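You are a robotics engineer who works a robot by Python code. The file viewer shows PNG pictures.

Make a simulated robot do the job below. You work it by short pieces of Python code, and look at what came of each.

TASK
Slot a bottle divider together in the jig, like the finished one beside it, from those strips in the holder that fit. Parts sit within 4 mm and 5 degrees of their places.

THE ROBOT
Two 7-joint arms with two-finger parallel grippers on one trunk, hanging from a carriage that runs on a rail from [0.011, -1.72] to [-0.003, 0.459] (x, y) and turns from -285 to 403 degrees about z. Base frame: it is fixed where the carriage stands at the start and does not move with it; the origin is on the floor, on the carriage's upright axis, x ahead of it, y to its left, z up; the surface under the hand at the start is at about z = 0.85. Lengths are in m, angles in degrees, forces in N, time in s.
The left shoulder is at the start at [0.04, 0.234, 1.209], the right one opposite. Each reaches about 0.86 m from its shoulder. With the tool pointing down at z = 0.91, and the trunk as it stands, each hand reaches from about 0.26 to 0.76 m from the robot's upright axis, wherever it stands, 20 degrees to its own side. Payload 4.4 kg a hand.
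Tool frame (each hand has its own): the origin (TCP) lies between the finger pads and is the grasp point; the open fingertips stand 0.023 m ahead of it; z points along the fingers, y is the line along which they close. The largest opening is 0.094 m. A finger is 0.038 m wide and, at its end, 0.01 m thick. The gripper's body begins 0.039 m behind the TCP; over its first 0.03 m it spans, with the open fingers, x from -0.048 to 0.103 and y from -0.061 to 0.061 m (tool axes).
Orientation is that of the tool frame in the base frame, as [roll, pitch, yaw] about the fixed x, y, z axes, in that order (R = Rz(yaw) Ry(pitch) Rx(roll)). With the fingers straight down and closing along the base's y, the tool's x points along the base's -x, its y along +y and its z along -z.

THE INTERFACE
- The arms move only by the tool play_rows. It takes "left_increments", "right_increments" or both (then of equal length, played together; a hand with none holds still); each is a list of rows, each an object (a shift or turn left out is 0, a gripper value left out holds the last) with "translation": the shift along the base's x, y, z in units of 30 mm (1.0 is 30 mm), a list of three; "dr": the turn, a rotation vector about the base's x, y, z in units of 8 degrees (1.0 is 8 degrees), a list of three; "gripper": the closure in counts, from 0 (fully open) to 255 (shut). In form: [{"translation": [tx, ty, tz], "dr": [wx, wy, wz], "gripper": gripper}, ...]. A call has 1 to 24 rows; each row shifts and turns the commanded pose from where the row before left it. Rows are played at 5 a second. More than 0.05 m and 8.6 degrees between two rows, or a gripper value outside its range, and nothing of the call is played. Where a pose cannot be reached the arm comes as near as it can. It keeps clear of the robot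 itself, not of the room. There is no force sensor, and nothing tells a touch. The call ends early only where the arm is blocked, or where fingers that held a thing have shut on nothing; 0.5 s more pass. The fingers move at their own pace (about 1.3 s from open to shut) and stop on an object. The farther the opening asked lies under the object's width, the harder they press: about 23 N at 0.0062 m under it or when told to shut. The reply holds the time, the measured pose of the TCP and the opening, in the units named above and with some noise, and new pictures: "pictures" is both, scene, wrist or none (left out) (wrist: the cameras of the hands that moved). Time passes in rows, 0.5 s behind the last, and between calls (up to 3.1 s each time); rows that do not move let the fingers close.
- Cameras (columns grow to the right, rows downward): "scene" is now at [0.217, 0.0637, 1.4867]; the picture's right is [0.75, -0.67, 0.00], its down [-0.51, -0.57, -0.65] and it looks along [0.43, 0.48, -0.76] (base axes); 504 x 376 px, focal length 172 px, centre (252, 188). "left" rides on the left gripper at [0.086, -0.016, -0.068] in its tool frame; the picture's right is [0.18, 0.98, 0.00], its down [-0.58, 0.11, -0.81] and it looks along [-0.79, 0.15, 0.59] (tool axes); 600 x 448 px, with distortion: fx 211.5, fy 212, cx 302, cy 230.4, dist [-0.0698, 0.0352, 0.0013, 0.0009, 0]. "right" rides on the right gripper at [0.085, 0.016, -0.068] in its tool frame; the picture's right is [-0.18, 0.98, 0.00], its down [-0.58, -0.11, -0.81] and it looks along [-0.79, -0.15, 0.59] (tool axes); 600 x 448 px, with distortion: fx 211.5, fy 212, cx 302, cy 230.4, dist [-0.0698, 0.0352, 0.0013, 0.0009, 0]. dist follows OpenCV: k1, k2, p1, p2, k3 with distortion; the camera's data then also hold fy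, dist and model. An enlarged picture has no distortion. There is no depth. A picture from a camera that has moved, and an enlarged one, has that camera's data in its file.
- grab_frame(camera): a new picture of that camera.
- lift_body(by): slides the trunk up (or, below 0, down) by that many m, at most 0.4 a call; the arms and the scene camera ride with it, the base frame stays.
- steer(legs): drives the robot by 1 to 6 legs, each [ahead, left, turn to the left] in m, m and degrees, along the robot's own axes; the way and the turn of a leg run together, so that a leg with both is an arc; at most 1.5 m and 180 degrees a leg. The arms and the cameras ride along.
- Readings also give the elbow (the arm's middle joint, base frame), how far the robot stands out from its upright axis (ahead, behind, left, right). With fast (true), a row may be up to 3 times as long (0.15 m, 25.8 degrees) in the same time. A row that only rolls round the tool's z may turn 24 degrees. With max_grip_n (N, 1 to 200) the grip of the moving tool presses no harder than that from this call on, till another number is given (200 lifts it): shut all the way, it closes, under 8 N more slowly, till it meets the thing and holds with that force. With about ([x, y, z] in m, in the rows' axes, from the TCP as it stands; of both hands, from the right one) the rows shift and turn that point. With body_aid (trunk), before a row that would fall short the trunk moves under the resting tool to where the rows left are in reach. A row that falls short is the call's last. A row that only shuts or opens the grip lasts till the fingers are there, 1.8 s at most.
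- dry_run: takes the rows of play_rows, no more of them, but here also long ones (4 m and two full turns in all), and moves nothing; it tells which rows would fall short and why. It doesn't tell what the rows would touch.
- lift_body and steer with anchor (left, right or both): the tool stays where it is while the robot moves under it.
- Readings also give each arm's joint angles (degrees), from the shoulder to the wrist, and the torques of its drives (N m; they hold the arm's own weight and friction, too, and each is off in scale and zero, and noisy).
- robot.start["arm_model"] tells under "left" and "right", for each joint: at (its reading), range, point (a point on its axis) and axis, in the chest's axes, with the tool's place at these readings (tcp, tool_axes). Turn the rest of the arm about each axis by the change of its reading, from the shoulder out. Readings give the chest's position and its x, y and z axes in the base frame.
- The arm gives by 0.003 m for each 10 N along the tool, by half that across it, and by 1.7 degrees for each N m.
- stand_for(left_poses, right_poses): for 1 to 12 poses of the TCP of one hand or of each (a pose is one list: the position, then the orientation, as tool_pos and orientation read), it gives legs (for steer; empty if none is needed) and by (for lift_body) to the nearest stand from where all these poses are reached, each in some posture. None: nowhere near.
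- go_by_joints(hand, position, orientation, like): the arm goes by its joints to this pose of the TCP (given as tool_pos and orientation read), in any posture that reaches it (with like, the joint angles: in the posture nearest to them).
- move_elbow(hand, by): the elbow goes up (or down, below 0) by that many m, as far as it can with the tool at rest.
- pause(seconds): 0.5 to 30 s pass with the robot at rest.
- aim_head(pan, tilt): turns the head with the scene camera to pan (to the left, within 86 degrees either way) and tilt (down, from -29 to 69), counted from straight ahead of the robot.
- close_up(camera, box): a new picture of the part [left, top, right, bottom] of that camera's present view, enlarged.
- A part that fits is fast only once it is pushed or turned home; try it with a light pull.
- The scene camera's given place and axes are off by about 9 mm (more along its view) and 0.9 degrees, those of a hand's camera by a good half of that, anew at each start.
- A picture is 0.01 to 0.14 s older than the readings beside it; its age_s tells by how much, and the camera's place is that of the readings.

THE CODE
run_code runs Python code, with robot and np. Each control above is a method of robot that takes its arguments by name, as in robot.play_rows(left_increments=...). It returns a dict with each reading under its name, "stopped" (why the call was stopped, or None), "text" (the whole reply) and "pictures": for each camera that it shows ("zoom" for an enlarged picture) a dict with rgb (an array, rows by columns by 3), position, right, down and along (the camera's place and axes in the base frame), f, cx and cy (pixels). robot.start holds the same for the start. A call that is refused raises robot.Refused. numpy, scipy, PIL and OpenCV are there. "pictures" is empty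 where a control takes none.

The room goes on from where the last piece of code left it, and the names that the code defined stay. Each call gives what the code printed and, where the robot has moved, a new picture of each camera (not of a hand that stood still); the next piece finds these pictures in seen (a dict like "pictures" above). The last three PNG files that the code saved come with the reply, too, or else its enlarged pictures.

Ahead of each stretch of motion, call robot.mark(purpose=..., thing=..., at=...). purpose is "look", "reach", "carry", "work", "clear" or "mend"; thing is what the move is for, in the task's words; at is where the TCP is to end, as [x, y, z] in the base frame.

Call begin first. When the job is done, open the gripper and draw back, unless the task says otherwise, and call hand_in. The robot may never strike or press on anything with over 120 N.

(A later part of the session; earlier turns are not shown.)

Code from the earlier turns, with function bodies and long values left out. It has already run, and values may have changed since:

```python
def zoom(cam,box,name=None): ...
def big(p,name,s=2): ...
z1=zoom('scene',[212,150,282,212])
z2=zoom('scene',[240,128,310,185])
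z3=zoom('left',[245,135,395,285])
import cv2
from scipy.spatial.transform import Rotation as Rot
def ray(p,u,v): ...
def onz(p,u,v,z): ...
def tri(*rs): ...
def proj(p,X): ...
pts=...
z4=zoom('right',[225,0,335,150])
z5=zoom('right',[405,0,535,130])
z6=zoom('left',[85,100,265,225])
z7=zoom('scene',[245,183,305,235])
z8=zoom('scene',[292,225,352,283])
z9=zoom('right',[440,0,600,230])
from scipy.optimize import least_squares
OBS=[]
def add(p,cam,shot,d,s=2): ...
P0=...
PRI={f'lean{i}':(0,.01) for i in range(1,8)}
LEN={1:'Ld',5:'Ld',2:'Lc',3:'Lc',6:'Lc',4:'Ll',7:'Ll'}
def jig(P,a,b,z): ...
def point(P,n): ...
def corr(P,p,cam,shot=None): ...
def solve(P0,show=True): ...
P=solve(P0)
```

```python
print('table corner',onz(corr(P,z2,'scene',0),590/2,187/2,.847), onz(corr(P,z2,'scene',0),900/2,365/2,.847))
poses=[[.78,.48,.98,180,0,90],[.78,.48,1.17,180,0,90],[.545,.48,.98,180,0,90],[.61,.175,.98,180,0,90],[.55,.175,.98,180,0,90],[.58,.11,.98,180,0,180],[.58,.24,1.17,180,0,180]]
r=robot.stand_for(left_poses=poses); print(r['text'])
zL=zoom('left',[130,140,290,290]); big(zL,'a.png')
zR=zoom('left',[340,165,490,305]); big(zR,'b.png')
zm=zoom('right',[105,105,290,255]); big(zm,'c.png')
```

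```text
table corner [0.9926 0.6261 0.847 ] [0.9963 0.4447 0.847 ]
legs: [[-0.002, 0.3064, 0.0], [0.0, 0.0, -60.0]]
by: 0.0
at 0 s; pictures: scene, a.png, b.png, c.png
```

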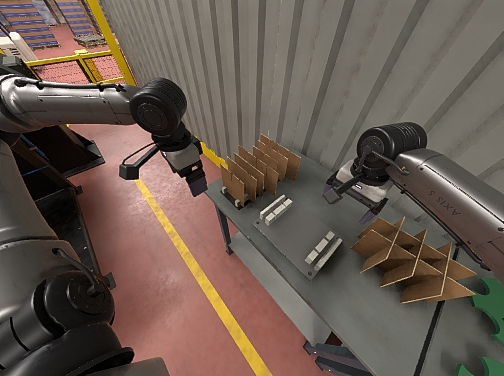

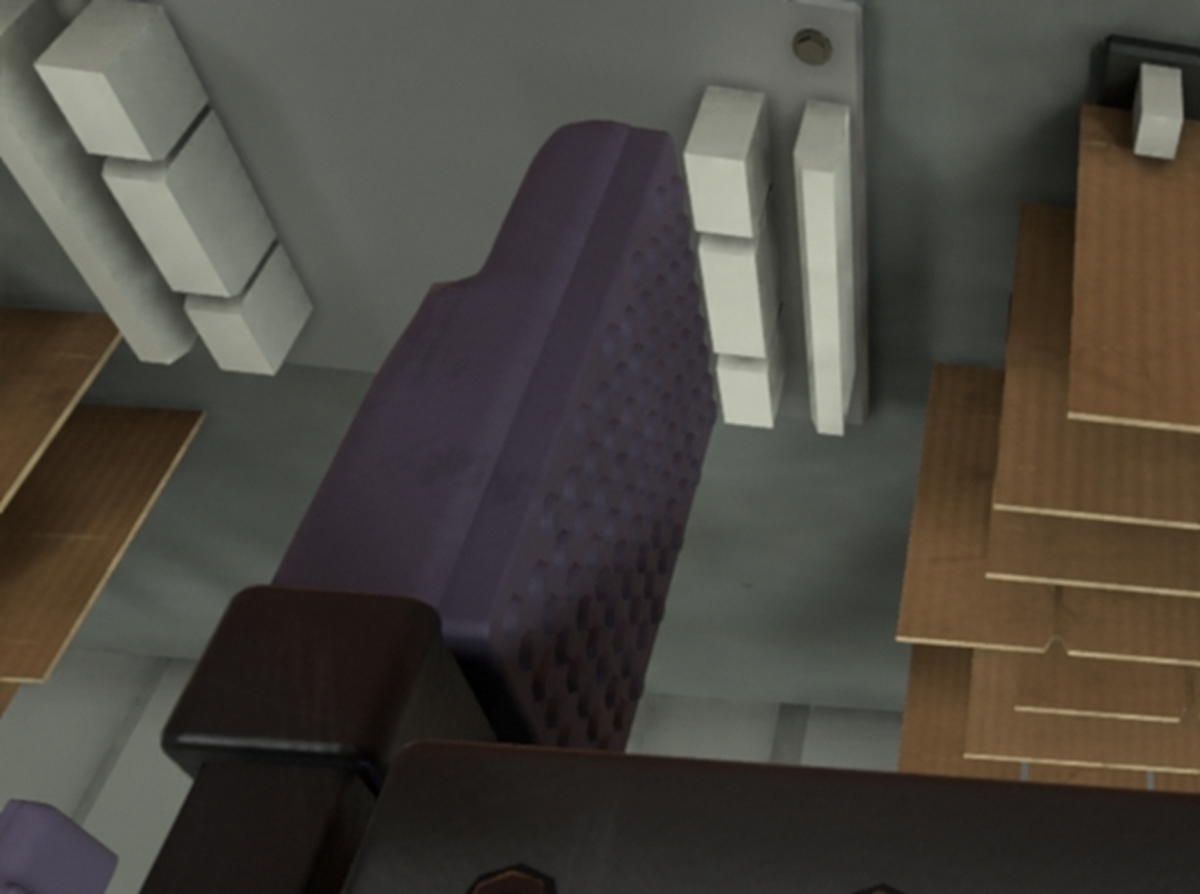

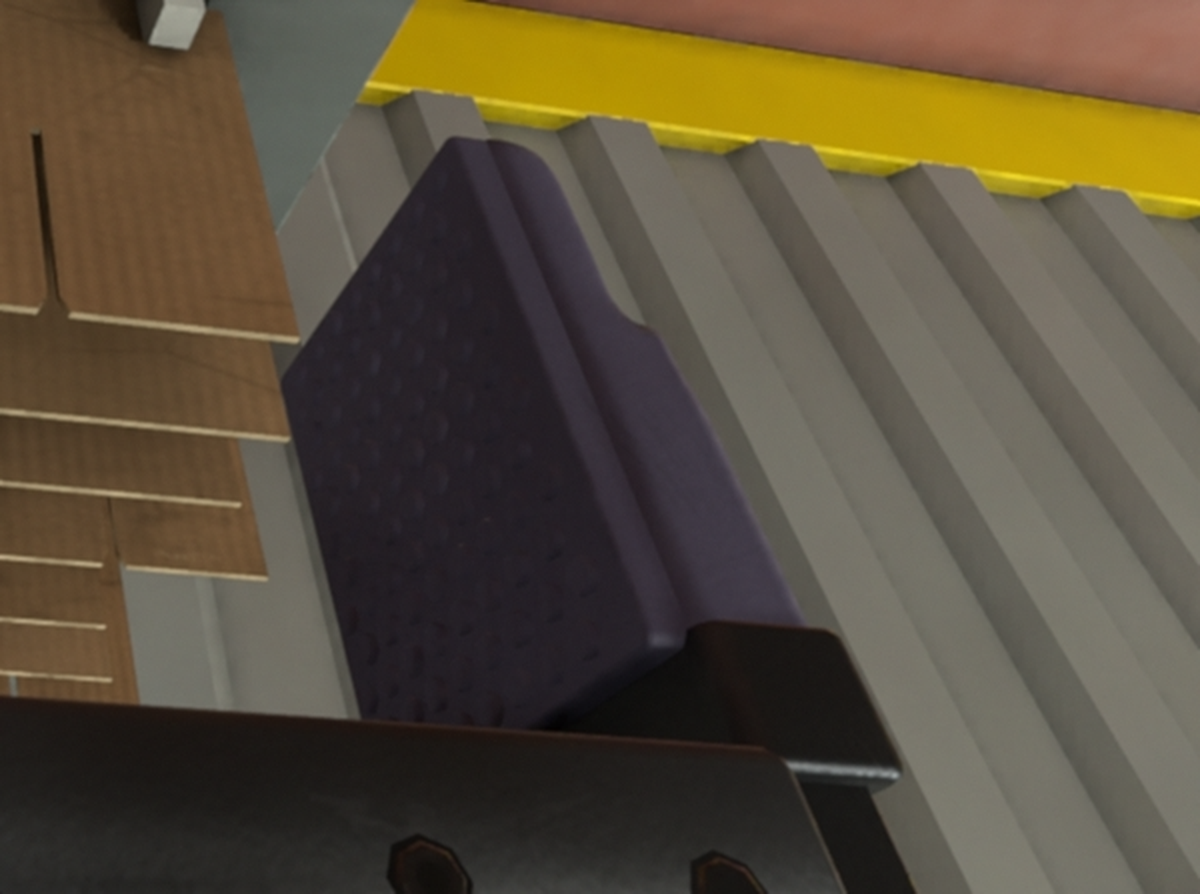

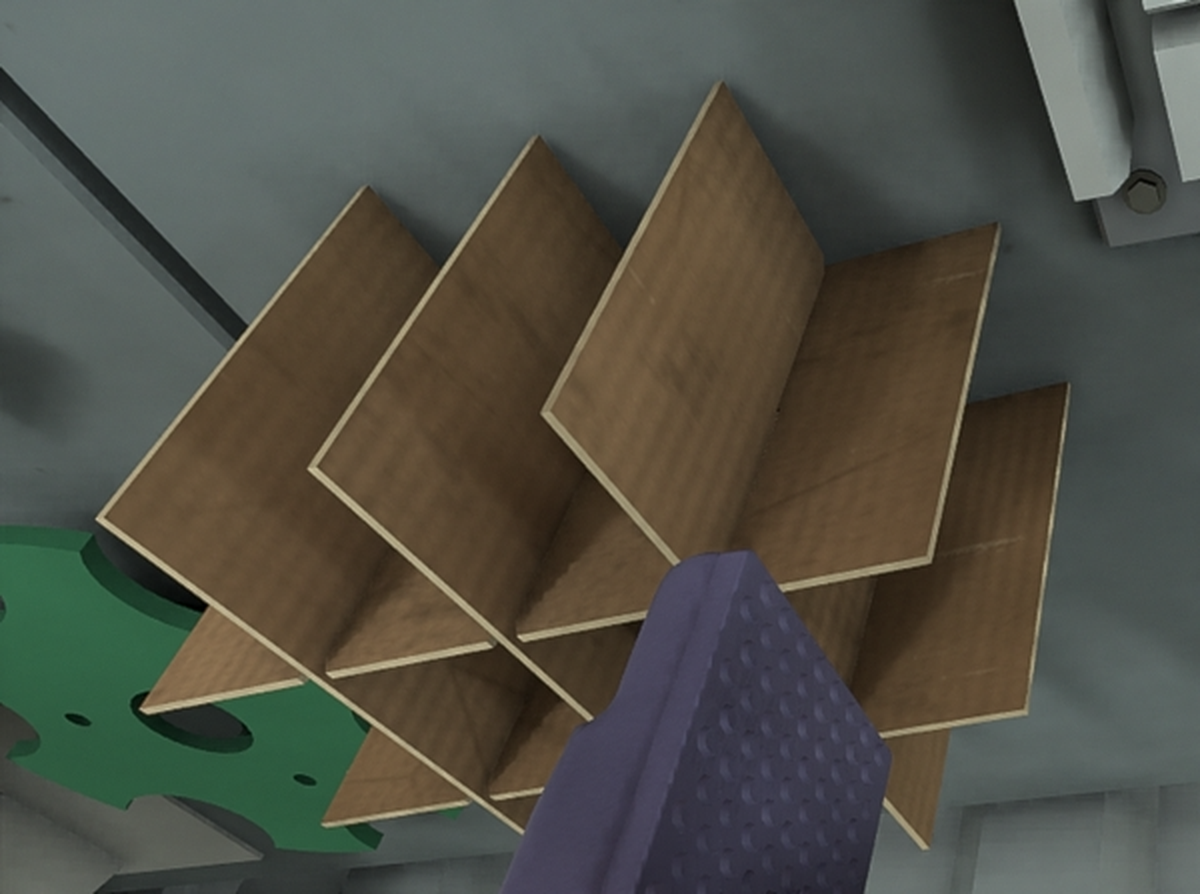

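```python
AM=robot.start['arm_model']['left']
def fk(q,AM=AM):
    R=np.eye(3);t=np.zeros(3);ptsl=[]
    for qi,a0,p,ax in zip(q,AM['at'],AM['point'],AM['axis']):
        p=np.array(p);ax=np.array(ax)/np.linalg.norm(ax);ptsl.append(R@p+t)
        Ri=Rot.from_rotvec(ax*np.radians(qi-a0)).as_matrix()
        t=R@(p-Ri@p)+t;R=R@Ri
    return R@np.array(AM['tcp'])+t,R@np.array(AM['tool_axes']).T,ptsl
def Rof(o): return Rot.from_euler('xyz',o,degrees=True).as_matrix()
def ik(pos,R,q0):
    lo,hi=np.array(AM['range']).T
    def f(q):
        p,Rq,_=fk(q);return np.r_[(p-pos)*100,Rot.from_matrix(Rq@R.T).as_rotvec()*20,(q-q0)*.0005]
    r=least_squares(f,np.clip(q0,lo+1,hi-1),bounds=(lo,hi));return r.x,np.linalg.norm(r.fun[:6])
for cy,h in((.24,-48),(.306,-60)):
    Rc=Rof([0,0,h]);tc=np.array([0,cy,1.209]);q=np.array(AM['at'])
    for ps in poses:
        q,e=ik(Rc.T@(np.array(ps[:3])-tc),Rc.T@Rof(ps[3:]),q);print(cy,h,ps,q.round(0),round(e,3),Rc@fk(q)[2][3]+tc)
```

```text
0.24 -48 [0.78, 0.48, 0.98, 180, 0, 90] [  3.  98. -28.  75. 105. -69. -62.] 0.0 [0.4948 0.5976 1.2504]
0.24 -48 [0.78, 0.48, 1.17, 180, 0, 90] [  6. 112. -18.  72. 114. -86. -65.] 0.0 [0.4725 0.5909 1.3409]
0.24 -48 [0.545, 0.48, 0.98, 180, 0, 90] [ 17. 127. -67. 127. 100. -35. -37.] 0.0 [0.4052 0.6135 1.4058]
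0.24 -48 [0.61, 0.175, 0.98, 180, 0, 90] [ 58.  71. -62. 109.  80. -91.  -6.] 0.0 [0.5475 0.496  1.1422]
0.24 -48 [0.55, 0.175, 0.98, 180, 0, 90] [ 57.  71. -63. 120.  79. -91.   5.] 0.0 [0.5451 0.502  1.1414]
0.24 -48 [0.58, 0.11, 0.98, 180, 0, 180] [ 57.  60. -59. 108.  76. -97.  91.] 0.0 [0.5567 0.4344 1.1085]
0.24 -48 [0.58, 0.24, 1.17, 180, 0, 180] [  71.   78.  -46.  118.   98. -114.   88.] 0.0 [0.5371 0.5346 1.1967]
0.306 -60 [0.78, 0.48, 0.98, 180, 0, 90] [ 22. 110. -63.  82. 118. -56. -61.] 0.0 [0.5226 0.5915 1.3101]
0.306 -60 [0.78, 0.48, 1.17, 180, 0, 90] [ 22. 124. -48.  80. 125. -76. -65.] 0.0 [0.4794 0.5944 1.3909]
0.306 -60 [0.545, 0.48, 0.98, 180, 0, 90] [ 30. 132. -83. 133.  93. -35. -28.] 0.0 [0.4287 0.6333 1.4064]
0.306 -60 [0.61, 0.175, 0.98, 180, 0, 90] [ 60.  81. -68. 112.  83. -85.   0.] 0.0 [0.5805 0.499  1.175 ]
0.306 -60 [0.55, 0.175, 0.98, 180, 0, 90] [ 59.  81. -68. 122.  81. -85.  11.] 0.0 [0.5804 0.4991 1.1735]
0.306 -60 [0.58, 0.11, 0.98, 180, 0, 180] [ 61.  70. -65. 109.  80. -90.  97.] 0.0 [0.5901 0.4368 1.1452]
0.306 -60 [0.58, 0.24, 1.17, 180, 0, 180] [  74.   89.  -52.  120.  101. -109.   93.] 0.0 [0.5637 0.5466 1.2195]
at 0 s; pictures: none, as the robot has not moved
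```

```python
robot.mark(purpose='reach',thing='long strip at the far end of the holder',at=[0.78,0.479,0.98])
r=robot.steer(legs=[[-0.0015,0.24,0],[0,0,-48]]); print(r['text']); last=r
```

```text
clock: 3.8
left_tool_pos: [0.4915, 0.2689, 1.1873]
left_orientation: [-179.9, 0.0, 132.0]
left_gripper_width: 0.0941
left_joint angles: [11.8, 109.8, 5.1, 133.3, 115.9, -89.0, 42.0]
left_joint torques: [4.93, 15.53, 9.26, -4.29, -0.16, -0.02, 0.02]
left_elbow: [0.4673, 0.5972, 1.3425]
right_tool_pos: [0.4455, -0.1275, 1.1463]
right_orientation: [180.0, 0.0, 131.8]
right_gripper_width: 0.0938
right_joint angles: [104.1, -2.0, -96.2, 63.2, -74.4, 90.5, -115.5]
right_joint torques: [27.84, 1.97, 9.67, -2.95, 0.16, 0.02, 0.1]
right_elbow: [0.1264, -0.1885, 1.2955]
trunk travel left (down, up): [-0.346, 0.424]
robot x, y, heading: [-0.0015, 0.2376, -48.3]
stands out: [0.622, 0.094, 0.668, 0.294]
chest position: [-0.0015, 0.2375, 1.2096]
chest axes: [[0.668, -0.7442, 0.0002], [0.7442, 0.668, -0.0003], [0.0001, 0.0003, 1.0]]
head pan, tilt: [48.2, 49.8]
at 4 s; pictures: scene, right, left
```

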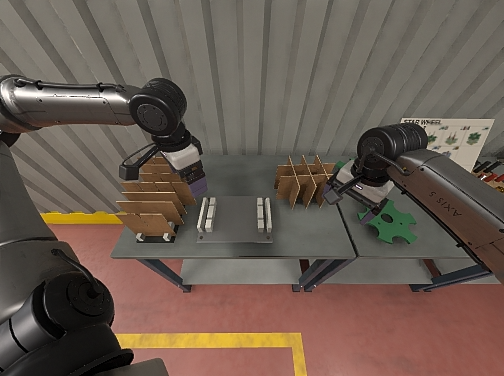

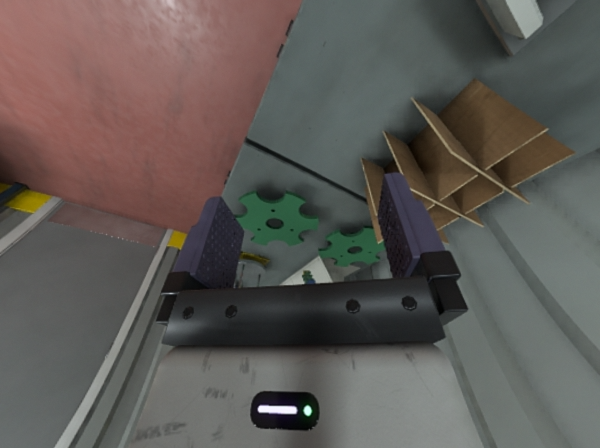

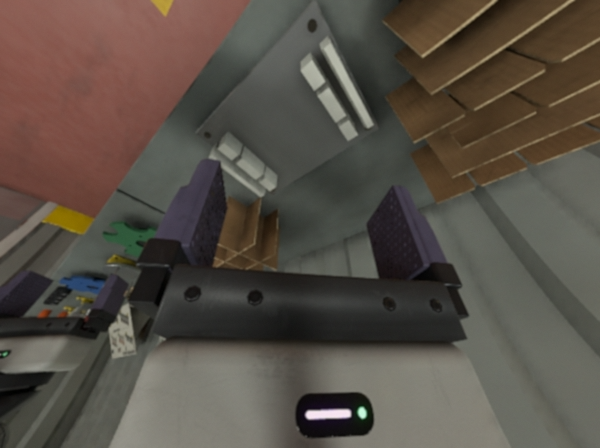

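```python
y1=zoom('left',[200,30,390,205]); big(y1,'a.png')
y2=zoom('left',[375,0,600,210]); big(y2,'b.png')
y3=zoom('scene',[190,188,280,250]); big(y3,'c.png')
y4=zoom('scene',[108,150,218,248])
```

```text
at 4 s; pictures: a.png, b.png, c.png
```

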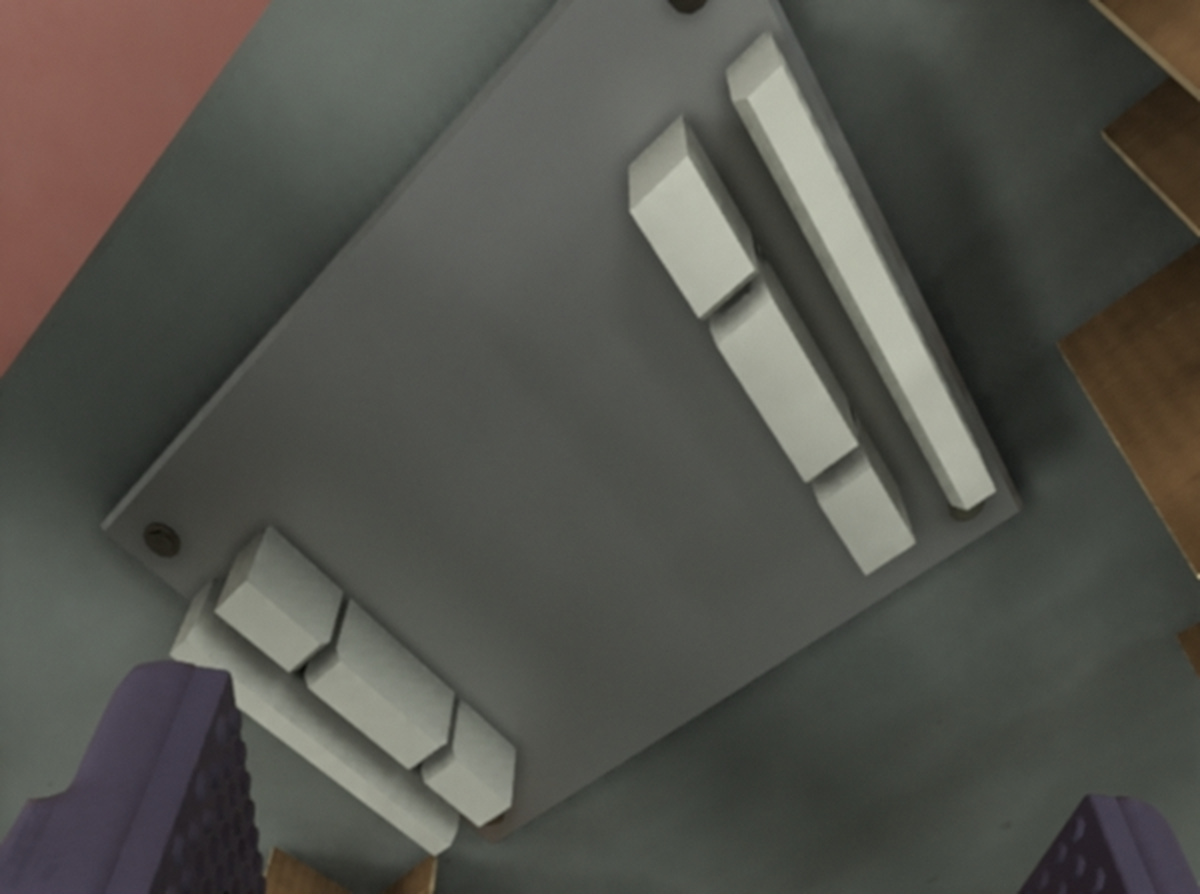

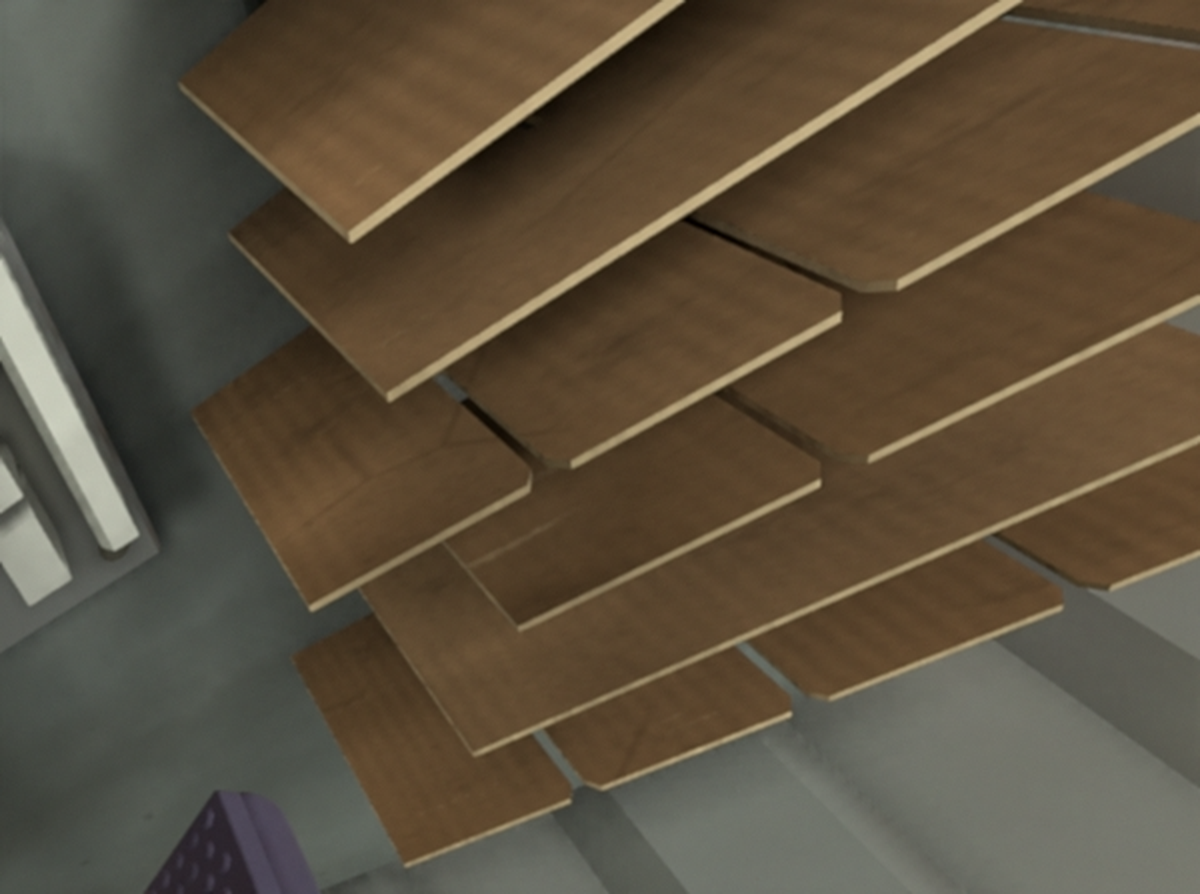

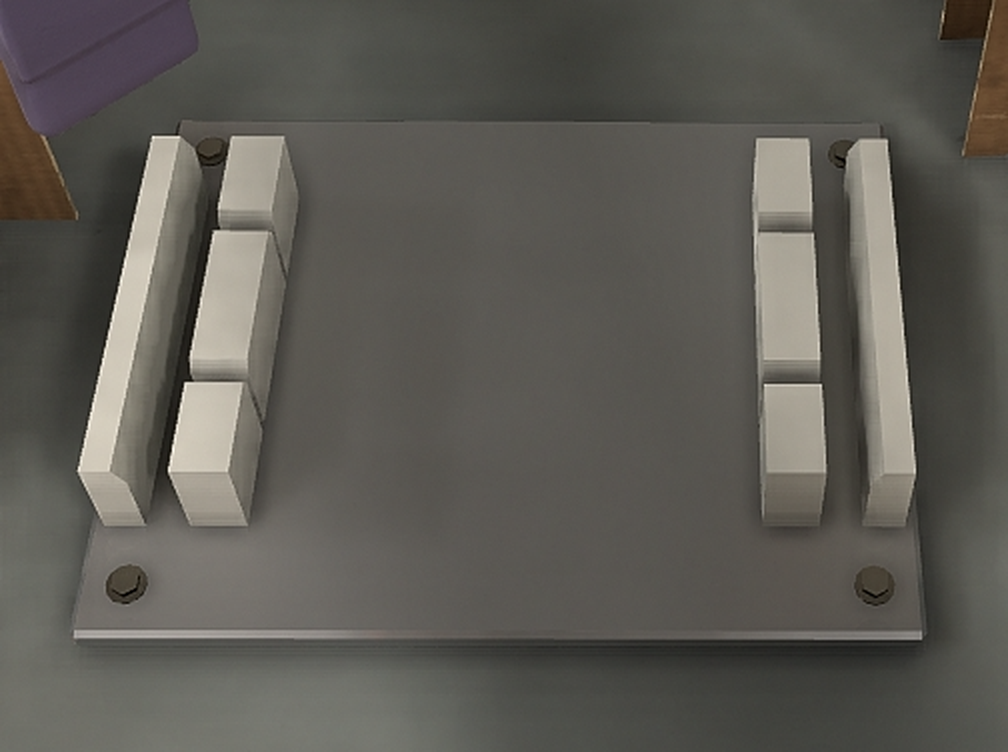

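```python
add(y1,'left',1,{'J:L:0:n:i':(630,208),'J:L:0:n:o':(688,153),'J:L:0:f:i':(700,319),'J:L:0:f:o':(755,270),'J:L:1:f:i':(805,482),'J:L:1:f:o':(858,444),
 'J:L:2:f:i':(866,575),'J:L:2:f:o':(915,542),'J:L:s:f:i':(968,511),'J:L:s:f:o':(996,491),'J:L:s:n:i':(746,96),'J:L:s:n:o':(780,64),'JB:L:0:n:o':(682,116),
 'J:R:0:n:o':(215,612),'J:R:0:f:o':(288,672),'J:R:1:f:o':(408,770),'J:R:2:f:o':(478,827),'J:R:s:f:o':(438,854),'J:R:s:n:o':(171,655),'JB:R:0:n:i':(269,526)})
add(y2,'left',1,{'S:2:R:b':(180,88),'S:2:R:t':(351,237),'S:3:R:b':(230,236),'S:3:R:t':(389,396),'S:4:R:b':(193,414),'S:4:R:t':(311,608),'S:5:R:t':(520,626),'S:6:R:t':(476,752),'S:7:R:t':(406,864),'S:7:R:b':(293,658)})
add(y3,'scene',1,{'J:L:s:n:o':(79,470),'J:L:s:n:i':(109,471),'J:L:s:f:o':(152,136),'J:L:s:f:i':(179,136),'J:L:0:n:o':(168,471),'J:L:0:n:i':(229,471),'J:L:0:f:o':(185,382),'J:L:0:f:i':(243,382),
 'J:L:1:f:o':(213,231),'J:L:1:f:i':(268,231),'J:L:2:f:o':(232,136),'J:L:2:f:i':(284,137),'JB:L:0:n:o':(189,526),'JB:L:0:n:i':(247,526),
 'J:R:0:n:i':(767,473),'J:R:0:n:o':(826,473),'J:R:0:f:i':(764,384),'J:R:0:f:o':(822,384),'J:R:1:f:i':(759,233),'J:R:1:f:o':(814,233),'J:R:2:f:i':(756,138),'J:R:2:f:o':(809,139),
 'J:R:s:n:i':(885,474),'J:R:s:n:o':(915,474),'J:R:s:f:i':(860,139),'J:R:s:f:o':(887,139),'JB:R:0:n:i':(763,527),'JB:R:0:n:o':(820,527),'S:4:R:b':(77,219)})
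P=solve(P)
big(y4,'a.png')
```

```text
rms px 0.40107785219454417
jx=0.5741(3.6); jy=0.1742(1.5); ja=0.0046(4.2); jz=0.8951(5.2); sz=0.8951(5.2); pz=0.8549(5.6); p=0.0640(0.7); m=0.0049(0.1); hl=0.0711(0.8); hs=0.0712(0.8); yi=0.0915(1.0); yo=0.1118(1.3); si=0.1317(1.5); so=0.1422(1.6); zt=1.0066(4.2); zb=0.8549(5.6); x1=0.4913(3.1); y1=0.4786(4.0); a1=0.0069(5.7); lean1=0.0335(4.6); x2=0.5404(3.5); y2=0.4788(4.1); a2=0.0070(5.2); lean2=0.0297(3.5); x3=0.5813(3.9); y3=0.4792(4.1); a3=0.0056(5.2); lean3=-0.0256(2.6); x4=0.6299(4.4); y4=0.4790(4.2); a4=0.0084(5.0); lean4=-0.0237(3.4); x5=0.6791(5.0); y5=0.4796(4.3); a5=0.0063(6.1); lean5=-0.0217(4.4); x6=0.7276(5.5); y6=0.4799(4.4); a6=0.0059(5.7); lean6=-0.0242(4.6); x7=0.7763(6.0); y7=0.4796(4.5); a7=0.0083(5.6); lean7=-0.0232(5.1); Ld=0.1523(1.8); Lc=0.1898(2.2); Ll=0.2519(2.9); scenet0=0.0033(1.3); scener0=0.0028(1.7); scenet1=-0.0060(2.2); scener1=0.0102(3.1); scenet2=-0.0010(3.2); scener2=-0.0064(3.4); leftt0=0.0017(2.8); leftr0=0.0046(1.5); leftt1=-0.0004(2.2); leftr1=0.0003(3.5); leftt2=-0.0037(2.1); leftr2=0.0131(2.7); rightt0=0.0007(1.3); rightr0=0.0014(2.1); rightt1=-0.0043(2.3); rightr1=-0.0019(3.6); rightt2=-0.0076(3.0); rightr2=-0.0070(2.9); nright0t0=-0.0001(0.5); nright0r0=-0.0002(1.2); nright0t1=0.0000(0.5); nright0r1=0.0001(1.2); nright0t2=-0.0000(0.5); nright0r2=0.0001(1.2); nleft0t0=0.0000(0.5); nleft0r0=0.0007(1.1); nleft0t1=0.0000(0.5); nleft0r1=-0.0004(1.0); nleft0t2=0.0001(0.4); nleft0r2=-0.0001(1.0); nscene0t0=-0.0001(0.5); nscene0r0=-0.0003(1.0); nscene0t1=-0.0002(0.5); nscene0r1=0.0003(1.0); nscene0t2=0.0002(0.5); nscene0r2=-0.0001(1.0); nleft1t0=-0.0000(0.5); nleft1r0=0.0002(1.0); nleft1t1=0.0001(0.5); nleft1r1=0.0007(1.1); nleft1t2=-0.0001(0.4); nleft1r2=-0.0001(1.0); nscene1t0=0.0002(0.5); nscene1r0=-0.0002(1.0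); nscene1t1=0.0000(0.5); nscene1r1=-0.0005(1.0); nscene1t2=-0.0001(0.5); nscene1r2=0.0000(1.0)
at 4 s; pictures: a.png
```

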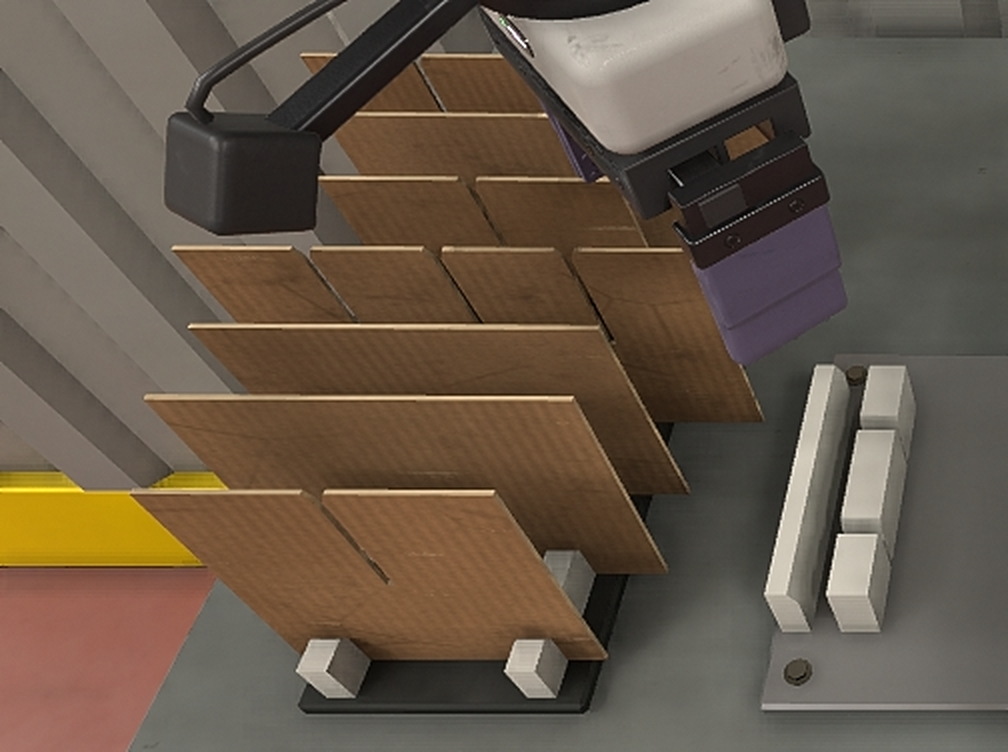

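```python
add(y4,'scene',1,{'S:1:L:t':(131,491),'S:1:R:t':(494,493),'S:1:R:b':(606,659),'S:2:L:t':(146,397),'S:2:R:t':(573,399),'S:2:R:b':(667,572),'S:3:L:t':(190,326),'S:3:R:t':(598,327),'S:3:R:b':(689,492),'S:4:L:t':(174,248),'S:4:R:b':(762,420),'S:7:L:t':(302,55)})
CMD=dict(p=np.array([0.4915,0.2689,1.1875]),R=Rof([180,0,131.9]))
LOG=[]
def rows_for(path,yaw=None,grip=None,vmax=0.04,n=None,turn=(0,1),R1=None,gripat=0.):
    pts_=np.vstack([CMD['p']]+[np.array(w,float) for w in path])
    s=np.r_[0,np.cumsum(np.linalg.norm(np.diff(pts_,axis=0),axis=1))];L=s[-1]
    if R1 is None: R1=CMD['R'] if yaw is None else Rof([180,0,yaw])
    rv=Rot.from_matrix(R1@CMD['R'].T).as_rotvec(degrees=True)
    if n is None: n=int(max(2,np.ceil(L/vmax*1.3),np.ceil(np.linalg.norm(rv)/8*1.3/(turn[1]-turn[0]))))
    tt=(np.arange(n)+.5)/n; v=np.minimum(1,np.minimum(tt,1-tt)/.22); u=np.r_[0,np.cumsum(v)]/v.sum()
    Q=np.stack([np.interp(u*L,s,pts_[:,j]) for j in range(3)],1) if L>0 else np.repeat(pts_[:1],n+1,0)
    w=np.clip((u-turn[0])/(turn[1]-turn[0]),0,1)
    rows=[]
    for i in range(n):
        row={'translation':[float(x) for x in (Q[i+1]-Q[i])/.03],'dr':[float(x) for x in rv*(w[i+1]-w[i])/8]}
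        if grip is not None and u[i]>=gripat: row['gripper']=grip
        rows.append(row)
    return rows,pts_[-1],R1
def report(r):
    print('stopped',r['stopped'],'| pos',r['left_tool_pos'],'cmd',CMD['p'],'ori',r['left_orientation'],'w',r['left_gripper_width'],'elbow',r['left_elbow'],'chest',r['chest position'])
    print('  q',r['left_joint angles'],'tq',r['left_joint torques'])
def go(path,**k):
    global last
    rows,p,R=rows_for(path,**k)
    r=robot.play_rows(left_increments=rows); last=r
    CMD['p']=p;CMD['R']=R;LOG.append((p.copy(),R.copy(),r));report(r);return r
def dry(path,**k):
    rows,p,R=rows_for(path,**k);print(len(rows),'rows',robot.dry_run(left_increments=rows)['text'])
def bez(*c,n=30):
    from math import comb
    c=np.array(c,float);m=len(c)-1
    return [sum(comb(m,i)*(1-t)**(m-i)*t**i*c[i] for i in range(m+1)) for t in np.linspace(0,1,n)[1:]]
path=bez(CMD['p'],[0.7775,0.4796,1.15],[0.7775,0.4796,1.065])
dry(path,yaw=90.4,grip=174)
robot.mark(purpose='reach',thing='long strip at the far end of the holder',at=[0.7775,0.4796,0.99])
r=go(path,yaw=90.4,grip=174)
```

```text
13 rows every row is in reach
stopped None | pos [0.7786, 0.4789, 1.0683] cmd [0.7775 0.4796 1.065 ] ori [-180.0, 0.0, 90.4] w 0.0295 elbow [0.481, 0.6105, 1.2465] chest [-0.0013, 0.2378, 1.2096]
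  q [34.6, 97.7, -40.4, 76.1, 97.5, -86.2, -60.3] tq [4.52, 21.85, 12.28, -1.28, -0.21, 0.03, 0.05]
at 7 s; pictures: scene, left
```

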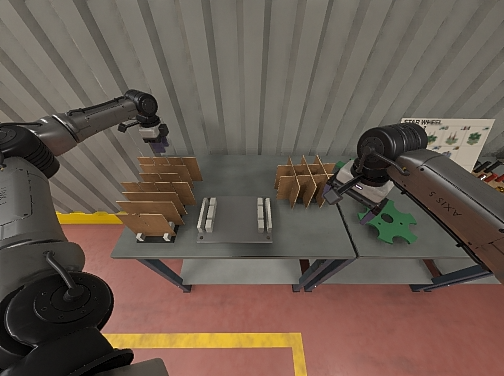

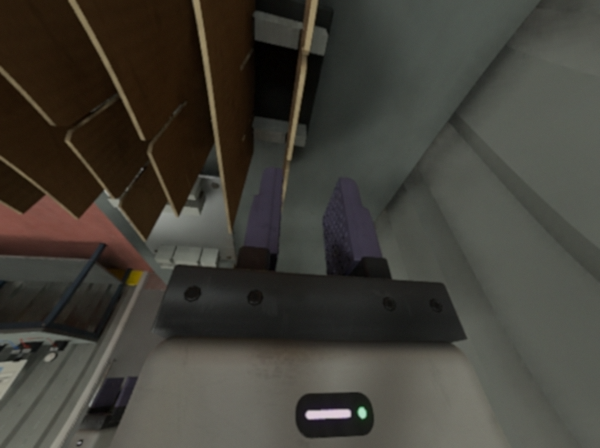

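```python
s0=robot.start;p0=s0['pictures']['left']
R0=Rof(s0['left_orientation']);CT=R0.T@(p0['position']-s0['left_tool_pos']);CR=R0.T@np.stack([p0['right'],p0['down'],p0['along']],1)
print(CT,CR.T)
def tcp_of(p):
    R=np.stack([p['right'],p['down'],p['along']],1)@CR.T
    return p['position']-R@CT,R
def show_tcp(p):
    t,R=tcp_of(p);print('tcp',t,Rot.from_matrix(R).as_euler('xyz',degrees=True),'cmd',CMD['p'])
show_tcp(seen['left'])
w1=zoom('left',[200,40,400,260]); big(w1,'a.png'); show_tcp(w1)
w2=zoom('left',[80,160,250,285]); big(w2,'b.png')
w3=zoom('scene',[125,115,215,190]); big(w3,'c.png')
print(seen['scene']['position'],y3['position'],seen['scene']['along'],y3['along'])
print(robot.grab_frame(camera='left').keys())
```

```text
[ 0.0863 -0.0159 -0.0684] [[ 0.1848  0.9827  0.0014]
 [-0.58    0.1102 -0.8071]
 [-0.7934  0.1484  0.5904]]
tcp [0.7787 0.4796 1.0675] [179.9523  -0.1798  90.4422] cmd [0.7775 0.4796 1.065 ]
tcp [0.7787 0.4796 1.0675] [179.9523  -0.1798  90.4422] cmd [0.7775 0.4796 1.065 ]
[0.1908 0.1177 1.4867] [0.1906 0.1175 1.4867] [ 0.6452  0.0016 -0.764 ] [ 0.6451  0.0013 -0.7641]
dict_keys(['stopped', 'text', 'taken', 'pictures'])
at 7 s; pictures: a.png, b.png, c.png
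```

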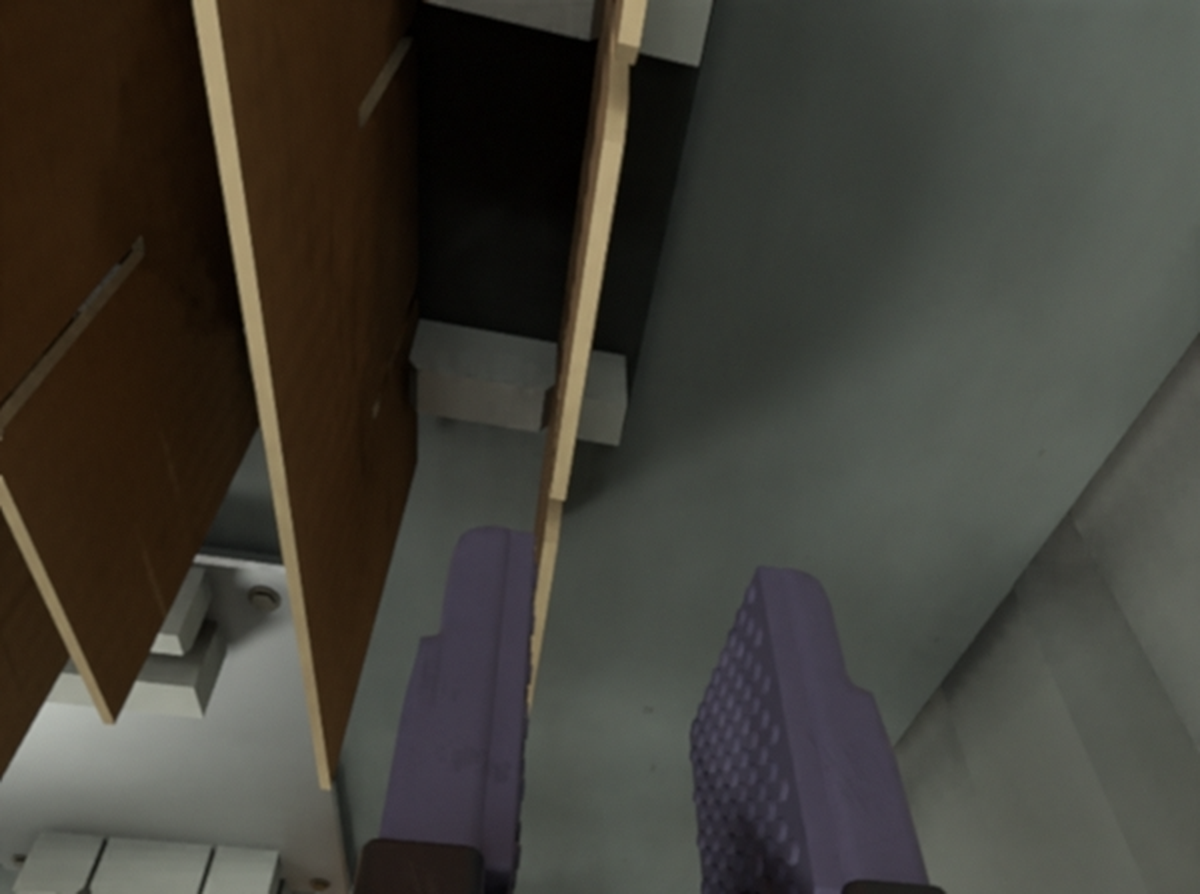

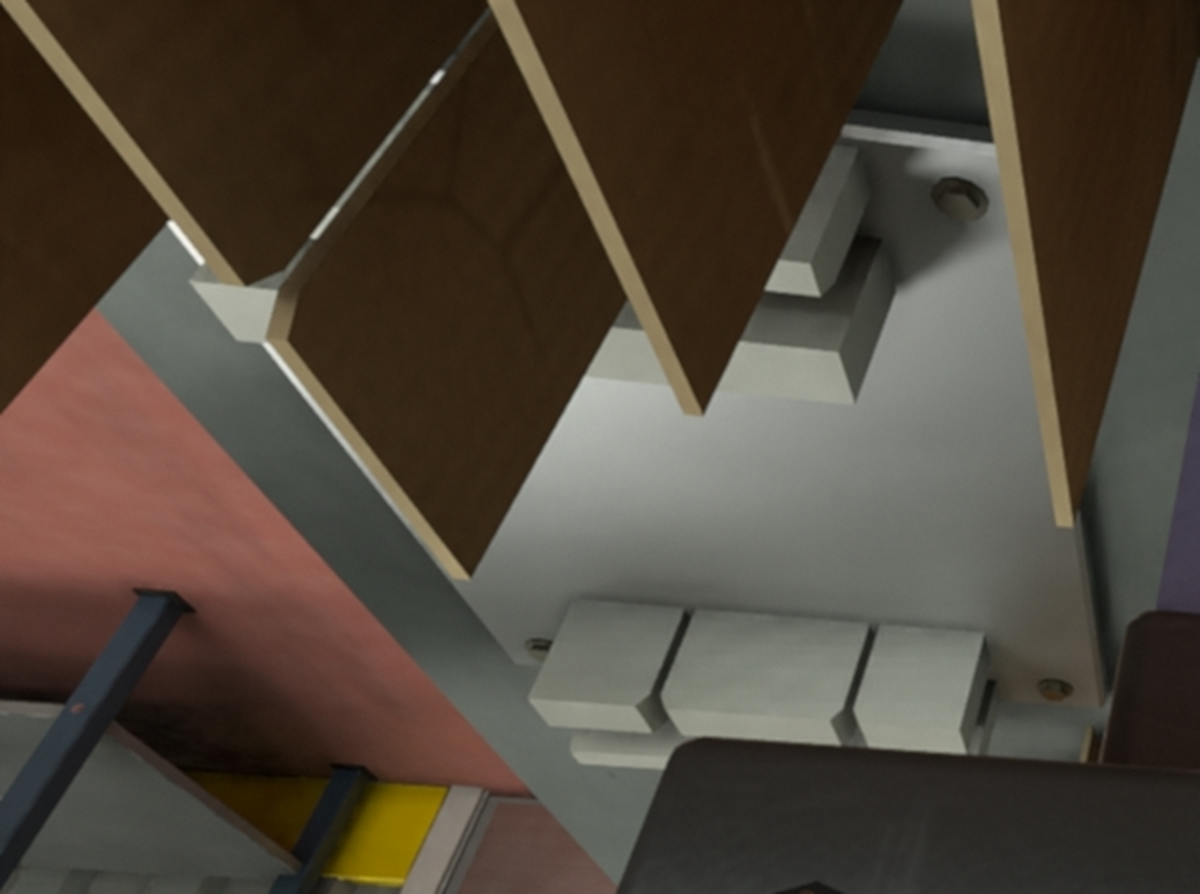

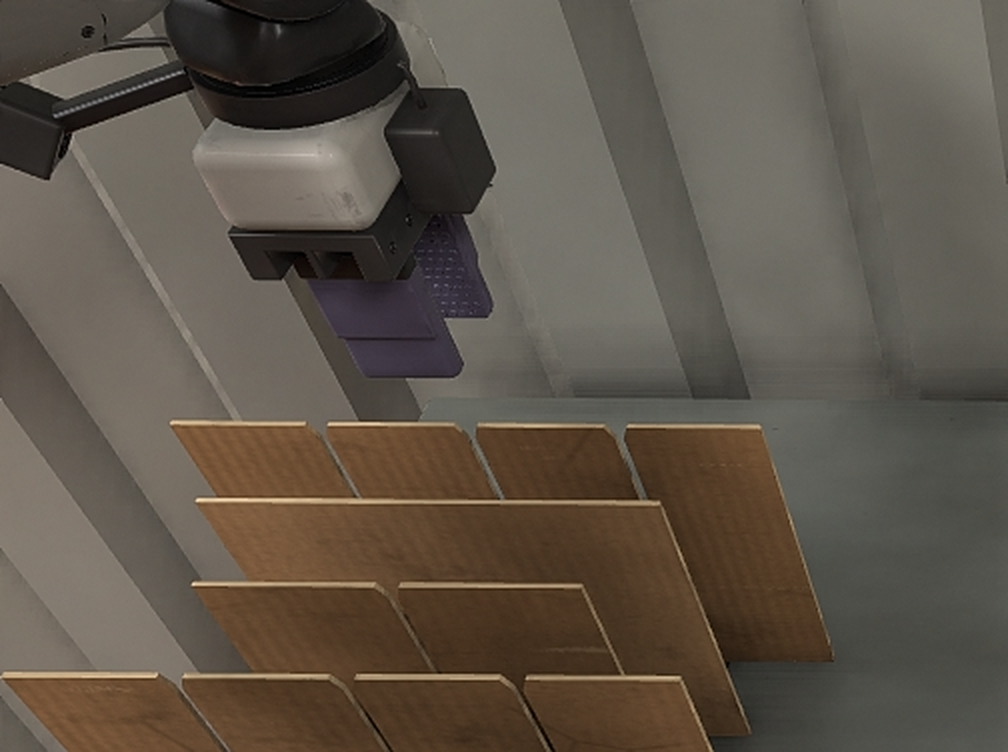

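```python
_point=point
TOOL={}
def point(P,n):
    t=n.split(':')
    if t[0]=='T':
        i=int(t[1]);b=int(t[2])*P['p']+(1 if t[3]=='+' else -1)*P['ms'];a=P[f'a{i}']
        return np.array([P[f'x{i}']-np.sin(a)*b,P[f'y{i}']+np.cos(a)*b,P['zt']])
    if t[0]=='G':   # G:shot:feature:side
        pos,R,w=TOOL[int(t[1])];f=t[2];sg=1 if t[3]=='+' else -1
        loc=np.array([P['g'+f+'x'],sg*(P['g'+f+'y']+(0 if f.startswith('s') else w/2)),P['g'+f+'z']])
        k=f'nleft{t[1]}';c=pos+R@CT
        return c+np.array([P[f'{k}t{j}'] for j in range(3)])+Rot.from_rotvec([P[f'{k}r{j}'] for j in range(3)]).apply(pos+R@loc-c)
    return _point(P,n)
TOOL[0]=(*tcp_of(zL),.094);TOOL[2]=(*tcp_of(w1),.0295)
P.update(ms=.005,gax=.018,gay=0,gaz=.022,gbx=.019,gby=.0125,gbz=.003,gcx=-.019,gcy=0,gcz=.023)
PRI.update(gax=(.018,.0007),gay=(0,.001),gaz=(.022,.0007),gbx=(.019,.001),gcx=(-.019,.0007),gcy=(0,.0007),gcz=(.023,.0007))
add(zL,'left',0,{'G:0:a:-':(670,131),'G:0:b:-':(432,286)});add(zR,'left',0,{'G:0:a:+':(450,137),'G:0:b:+':(657,332)})
add(w1,'left',2,{'G:2:a:-':(533,533),'G:2:a:+':(757,566),'G:2:b:-':(421,638),'G:2:b:+':(872,694),'T:7:0:+':(628,43),'T:7:-1:+':(558,499),'S:6:R:t':(325,789),'S:5:R:t':(110,724),'J:L:2:f:i':(202,716)})
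add(w2,'left',2,{'S:6:R:t':(1066,527),'S:5:R:t':(695,415),'S:4:R:t':(462,579),'T:4:-1:-':(277,339),'J:L:2:f:i':(854,403),'J:L:2:f:o':(838,351),'J:L:s:f:i':(820,297),'J:L:s:f:o':(810,263),
 'J:R:0:n:i':(529,697),'J:R:0:n:o':(550,726),'J:R:0:f:i':(634,704),'J:R:0:f:o':(652,733),'J:R:1:f:i':(830,716),'J:R:2:f:i':(960,725),'JB:R:2:f:i':(984,632),'JB:R:0:n:i':(572,601)})
add(w3,'scene',1,{'S:7:L:t':(171,423),'S:7:R:t':(761,427),'T:7:0:+':(459,425),'T:7:0:-':(478,425),'T:7:-1:+':(608,426),'T:7:-1:-':(627,426),'T:7:1:+':(307,424),'T:7:1:-':(328,424),
 'S:6:L:t':(196,500),'S:6:R:t':(660,503),'S:5:L:t':(192,584),'S:5:R:t':(582,586),'S:4:R:t':(681,678),'S:4:L:t':(3,675),'T:4:-1:-':(526,677),'S:7:R:b':(833,660),'S:6:R:b':(749,734),'G:2:c:+':(495,318)})
P=solve(P)
```

```text
rms px 11.221989475265138
  big ('right', 0, 'S:7:R:t') [0.2181 1.9548]
  big ('left', 1, 'S:7:R:t') [1.8023 0.9191]
  big ('left', 2, 'T:7:0:+') [-23.3724 219.9916]
  big ('left', 2, 'T:7:-1:+') [ -9.2323 108.4715]
  big ('left', 2, 'S:6:R:t') [ 0.9591 -1.7015]
  big ('left', 2, 'J:R:1:f:i') [-0.0412  1.878 ]
  big ('left', 2, 'J:R:2:f:i') [0.1108 1.9325]
  big ('scene', 1, 'T:7:0:+') [-3.2508 -0.6568]
  big ('scene', 1, 'T:7:-1:+') [-3.5326 -0.7305]
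jx=0.5707(0.5); jy=0.1743(0.5); ja=0.0072(1.2); jz=0.8998(1.1); sz=0.9001(1.1); pz=0.8605(1.1); p=0.0630(0.1); m=0.0049(0.0); hl=0.0700(0.1); hs=0.0701(0.1); yi=0.0901(0.2); yo=0.1100(0.2); si=0.1296(0.2); so=0.1400(0.3); zt=1.0098(1.0); zb=0.8609(1.1); x1=0.4880(0.5); y1=0.4740(0.6); a1=0.0068(3.5); lean1=0.0316(4.0); x2=0.5364(0.5); y2=0.4744(0.6); a2=0.0067(2.8); lean2=0.0273(3.2); x3=0.5769(0.5); y3=0.4750(0.6); a3=0.0063(2.9); lean3=-0.0273(2.3); x4=0.6254(0.5); y4=0.4755(0.6); a4=0.0061(2.3); lean4=-0.0239(2.7); x5=0.6733(0.6); y5=0.4756(0.6); a5=0.0043(3.7); lean5=-0.0236(3.9); x6=0.7210(0.6); y6=0.4761(0.6); a6=0.0009(3.4); lean6=-0.0299(3.8); x7=0.7715(0.7); y7=0.4776(0.7); a7=0.0074(3.2); lean7=-0.0134(4.6); Ld=0.1506(0.4); Lc=0.1876(0.4); Ll=0.2500(0.6); scenet0=0.0043(0.9); scener0=0.0072(1.5); scenet1=-0.0020(1.1); scener1=0.0078(1.5); scenet2=0.0034(1.2); scener2=-0.0084(1.4); leftt0=-0.0028(0.2); leftr0=0.0007(1.3); leftt1=-0.0020(0.8); leftr1=0.0039(1.3); leftt2=-0.0031(0.7); leftr2=0.0121(0.8); rightt0=0.0008(0.9); rightr0=-0.0006(1.8); rightt1=-0.0060(1.0); rightr1=0.0009(1.9); rightt2=-0.0093(0.9); rightr2=-0.0077(1.7); nright0t0=-0.0001(0.5); nright0r0=-0.0002(1.2); nright0t1=0.0000(0.5); nright0r1=0.0000(1.2); nright0t2=-0.0000(0.5); nright0r2=0.0002(1.2); nleft0t0=-0.0002(0.4); nleft0r0=-0.0002(0.9); nleft0t1=-0.0001(0.4); nleft0r1=0.0003(1.0); nleft0t2=0.0004(0.4); nleft0r2=0.0001(0.8); nscene0t0=-0.0001(0.5); nscene0r0=-0.0011(1.1); nscene0t1=-0.0003(0.5); nscene0r1=-0.0003(1.0); nscene0t2=0.0002(0.4); nscene0r2=0.0003(0.9); nleft1t0=0.0001(0.4); nleft1r0=0.0018(1.2); nleft1t1=0.0005(0.5); nleft1r1=0.0007(1.0); nleft1t2=0.0002(0.4); nleft1r2=-0.0002(0.8); nscene1t0=0.0003(0.5); nscene1r0=0.0009(1.1); nscene1t1=0.0001(0.5); nscene1r1=-0.0006(1.0);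 nscene1t2=-0.0002(0.4); nscene1r2=-0.0003(0.9); ms=0.0057(0.3); gax=0.0187(0.5); gay=0.0008(0.2); gaz=0.0231(0.9); gbx=0.0190(0.5); gby=0.0130(0.2); gbz=0.0009(0.9); gcx=-0.0193(0.6); gcy=0.0011(0.9); gcz=0.0216(1.0); nleft2t0=-0.0000(0.5); nleft2r0=-0.0027(1.3); nleft2t1=-0.0002(0.5); nleft2r1=-0.0007(1.1); nleft2t2=-0.0006(0.5); nleft2r2=-0.0002(0.9)
at 7 s; pictures: none, as the robot has not moved
```

```python
OBS[:]=[o for o in OBS if not(o[0] is w1 and o[3].startswith('T:7'))]
add(w1,'left',2,{'T:7:1:+':(628,43),'T:7:0:+':(558,499)})
P=solve(P)
```

```text
rms px 0.42864145269003906
  big ('left', 2, 'J:R:2:f:i') [-0.2988  1.8262]
jx=0.5694(0.5); jy=0.1738(0.5); ja=0.0064(1.2); jz=0.9005(0.9); sz=0.9007(0.9); pz=0.8612(1.0); p=0.0631(0.1); m=0.0049(0.0); hl=0.0700(0.1); hs=0.0701(0.1); yi=0.0901(0.2); yo=0.1100(0.2); si=0.1296(0.2); so=0.1400(0.2); zt=1.0106(0.8); zb=0.8615(1.0); x1=0.4870(0.5); y1=0.4732(0.5); a1=0.0070(3.5); lean1=0.0318(3.9); x2=0.5353(0.5); y2=0.4735(0.5); a2=0.0079(2.8); lean2=0.0280(3.2); x3=0.5756(0.5); y3=0.4739(0.5); a3=0.0081(2.8); lean3=-0.0263(2.3); x4=0.6238(0.5); y4=0.4740(0.6); a4=0.0091(2.2); lean4=-0.0232(2.7); x5=0.6719(0.5); y5=0.4745(0.6); a5=0.0090(3.6); lean5=-0.0223(3.8); x6=0.7197(0.5); y6=0.4748(0.6); a6=0.0073(3.1); lean6=-0.0249(3.6); x7=0.7679(0.5); y7=0.4749(0.6); a7=0.0093(2.4); lean7=-0.0225(4.2); Ld=0.1499(0.4); Lc=0.1868(0.4); Ll=0.2482(0.5); scenet0=0.0026(0.9); scener0=0.0034(1.4); scenet1=-0.0041(1.0); scener1=0.0101(1.4); scenet2=0.0027(1.1); scener2=-0.0082(1.3); leftt0=-0.0026(0.2); leftr0=0.0020(1.2); leftt1=-0.0014(0.6); leftr1=0.0021(1.2); leftt2=-0.0040(0.6); leftr2=0.0118(0.8); rightt0=0.0004(0.9); rightr0=0.0004(1.8); rightt1=-0.0059(0.9); rightr1=-0.0003(1.9); rightt2=-0.0106(0.8); rightr2=-0.0078(1.7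); nright0t0=-0.0001(0.5); nright0r0=-0.0002(1.2); nright0t1=0.0000(0.5); nright0r1=0.0001(1.2); nright0t2=-0.0000(0.5); nright0r2=0.0001(1.2); nleft0t0=-0.0000(0.4); nleft0r0=0.0005(0.9); nleft0t1=-0.0001(0.4); nleft0r1=0.0005(1.0); nleft0t2=-0.0000(0.4); nleft0r2=-0.0003(0.8); nscene0t0=-0.0000(0.5); nscene0r0=-0.0003(1.0); nscene0t1=-0.0003(0.5); nscene0r1=0.0004(1.0); nscene0t2=0.0001(0.4); nscene0r2=0.0001(0.9); nleft1t0=-0.0000(0.4); nleft1r0=0.0012(1.0); nleft1t1=0.0001(0.4); nleft1r1=0.0011(1.0); nleft1t2=-0.0001(0.4); nleft1r2=-0.0006(0.8); nscene1t0=0.0002(0.5); nscene1r0=-0.0002(1.0); nscene1t1=0.0002(0.5); nscene1r1=-0.0005(1.0); nscene1t2=-0.0001(0.4); nscene1r2=-0.0001(0.9); ms=0.0046(0.2); gax=0.0189(0.6); gay=0.0009(0.2); gaz=0.0224(0.6); gbx=0.0193(0.6); gby=0.0131(0.2); gbz=0.0001(0.7); gcx=-0.0199(0.7); gcy=0.0009(0.8); gcz=0.0225(0.7); nleft2t0=-0.0000(0.5); nleft2r0=-0.0028(1.2); nleft2t1=0.0000(0.4); nleft2r1=-0.0001(1.0); nleft2t2=0.0001(0.4); nleft2r2=0.0002(0.9)
at 7 s; pictures: none, as the robot has not moved
```

```python
CMD['p']=CMD['p']+[0.0008,0,0.0015]
tgt=np.array([0.7706,0.4749,0.990])
robot.mark(purpose='reach',thing='long strip at the far end of the holder',at=list(tgt))
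r=go(bez(CMD['p'],tgt+[0,0,.06],tgt+[0,0,.05],tgt),vmax=.02)
```

```text
stopped None | pos [0.7676, 0.4747, 0.9885] cmd [0.7706 0.4749 0.99  ] ori [-180.0, 0.0, 90.4] w 0.0295 elbow [0.4851, 0.6093, 1.2348] chest [-0.0014, 0.2378, 1.2096]
  q [31.1, 96.7, -49.2, 78.3, 99.5, -73.8, -58.7] tq [4.91, 23.03, 11.61, -1.77, -0.15, 0.04, 0.04]
at 8 s; pictures: scene, left
```

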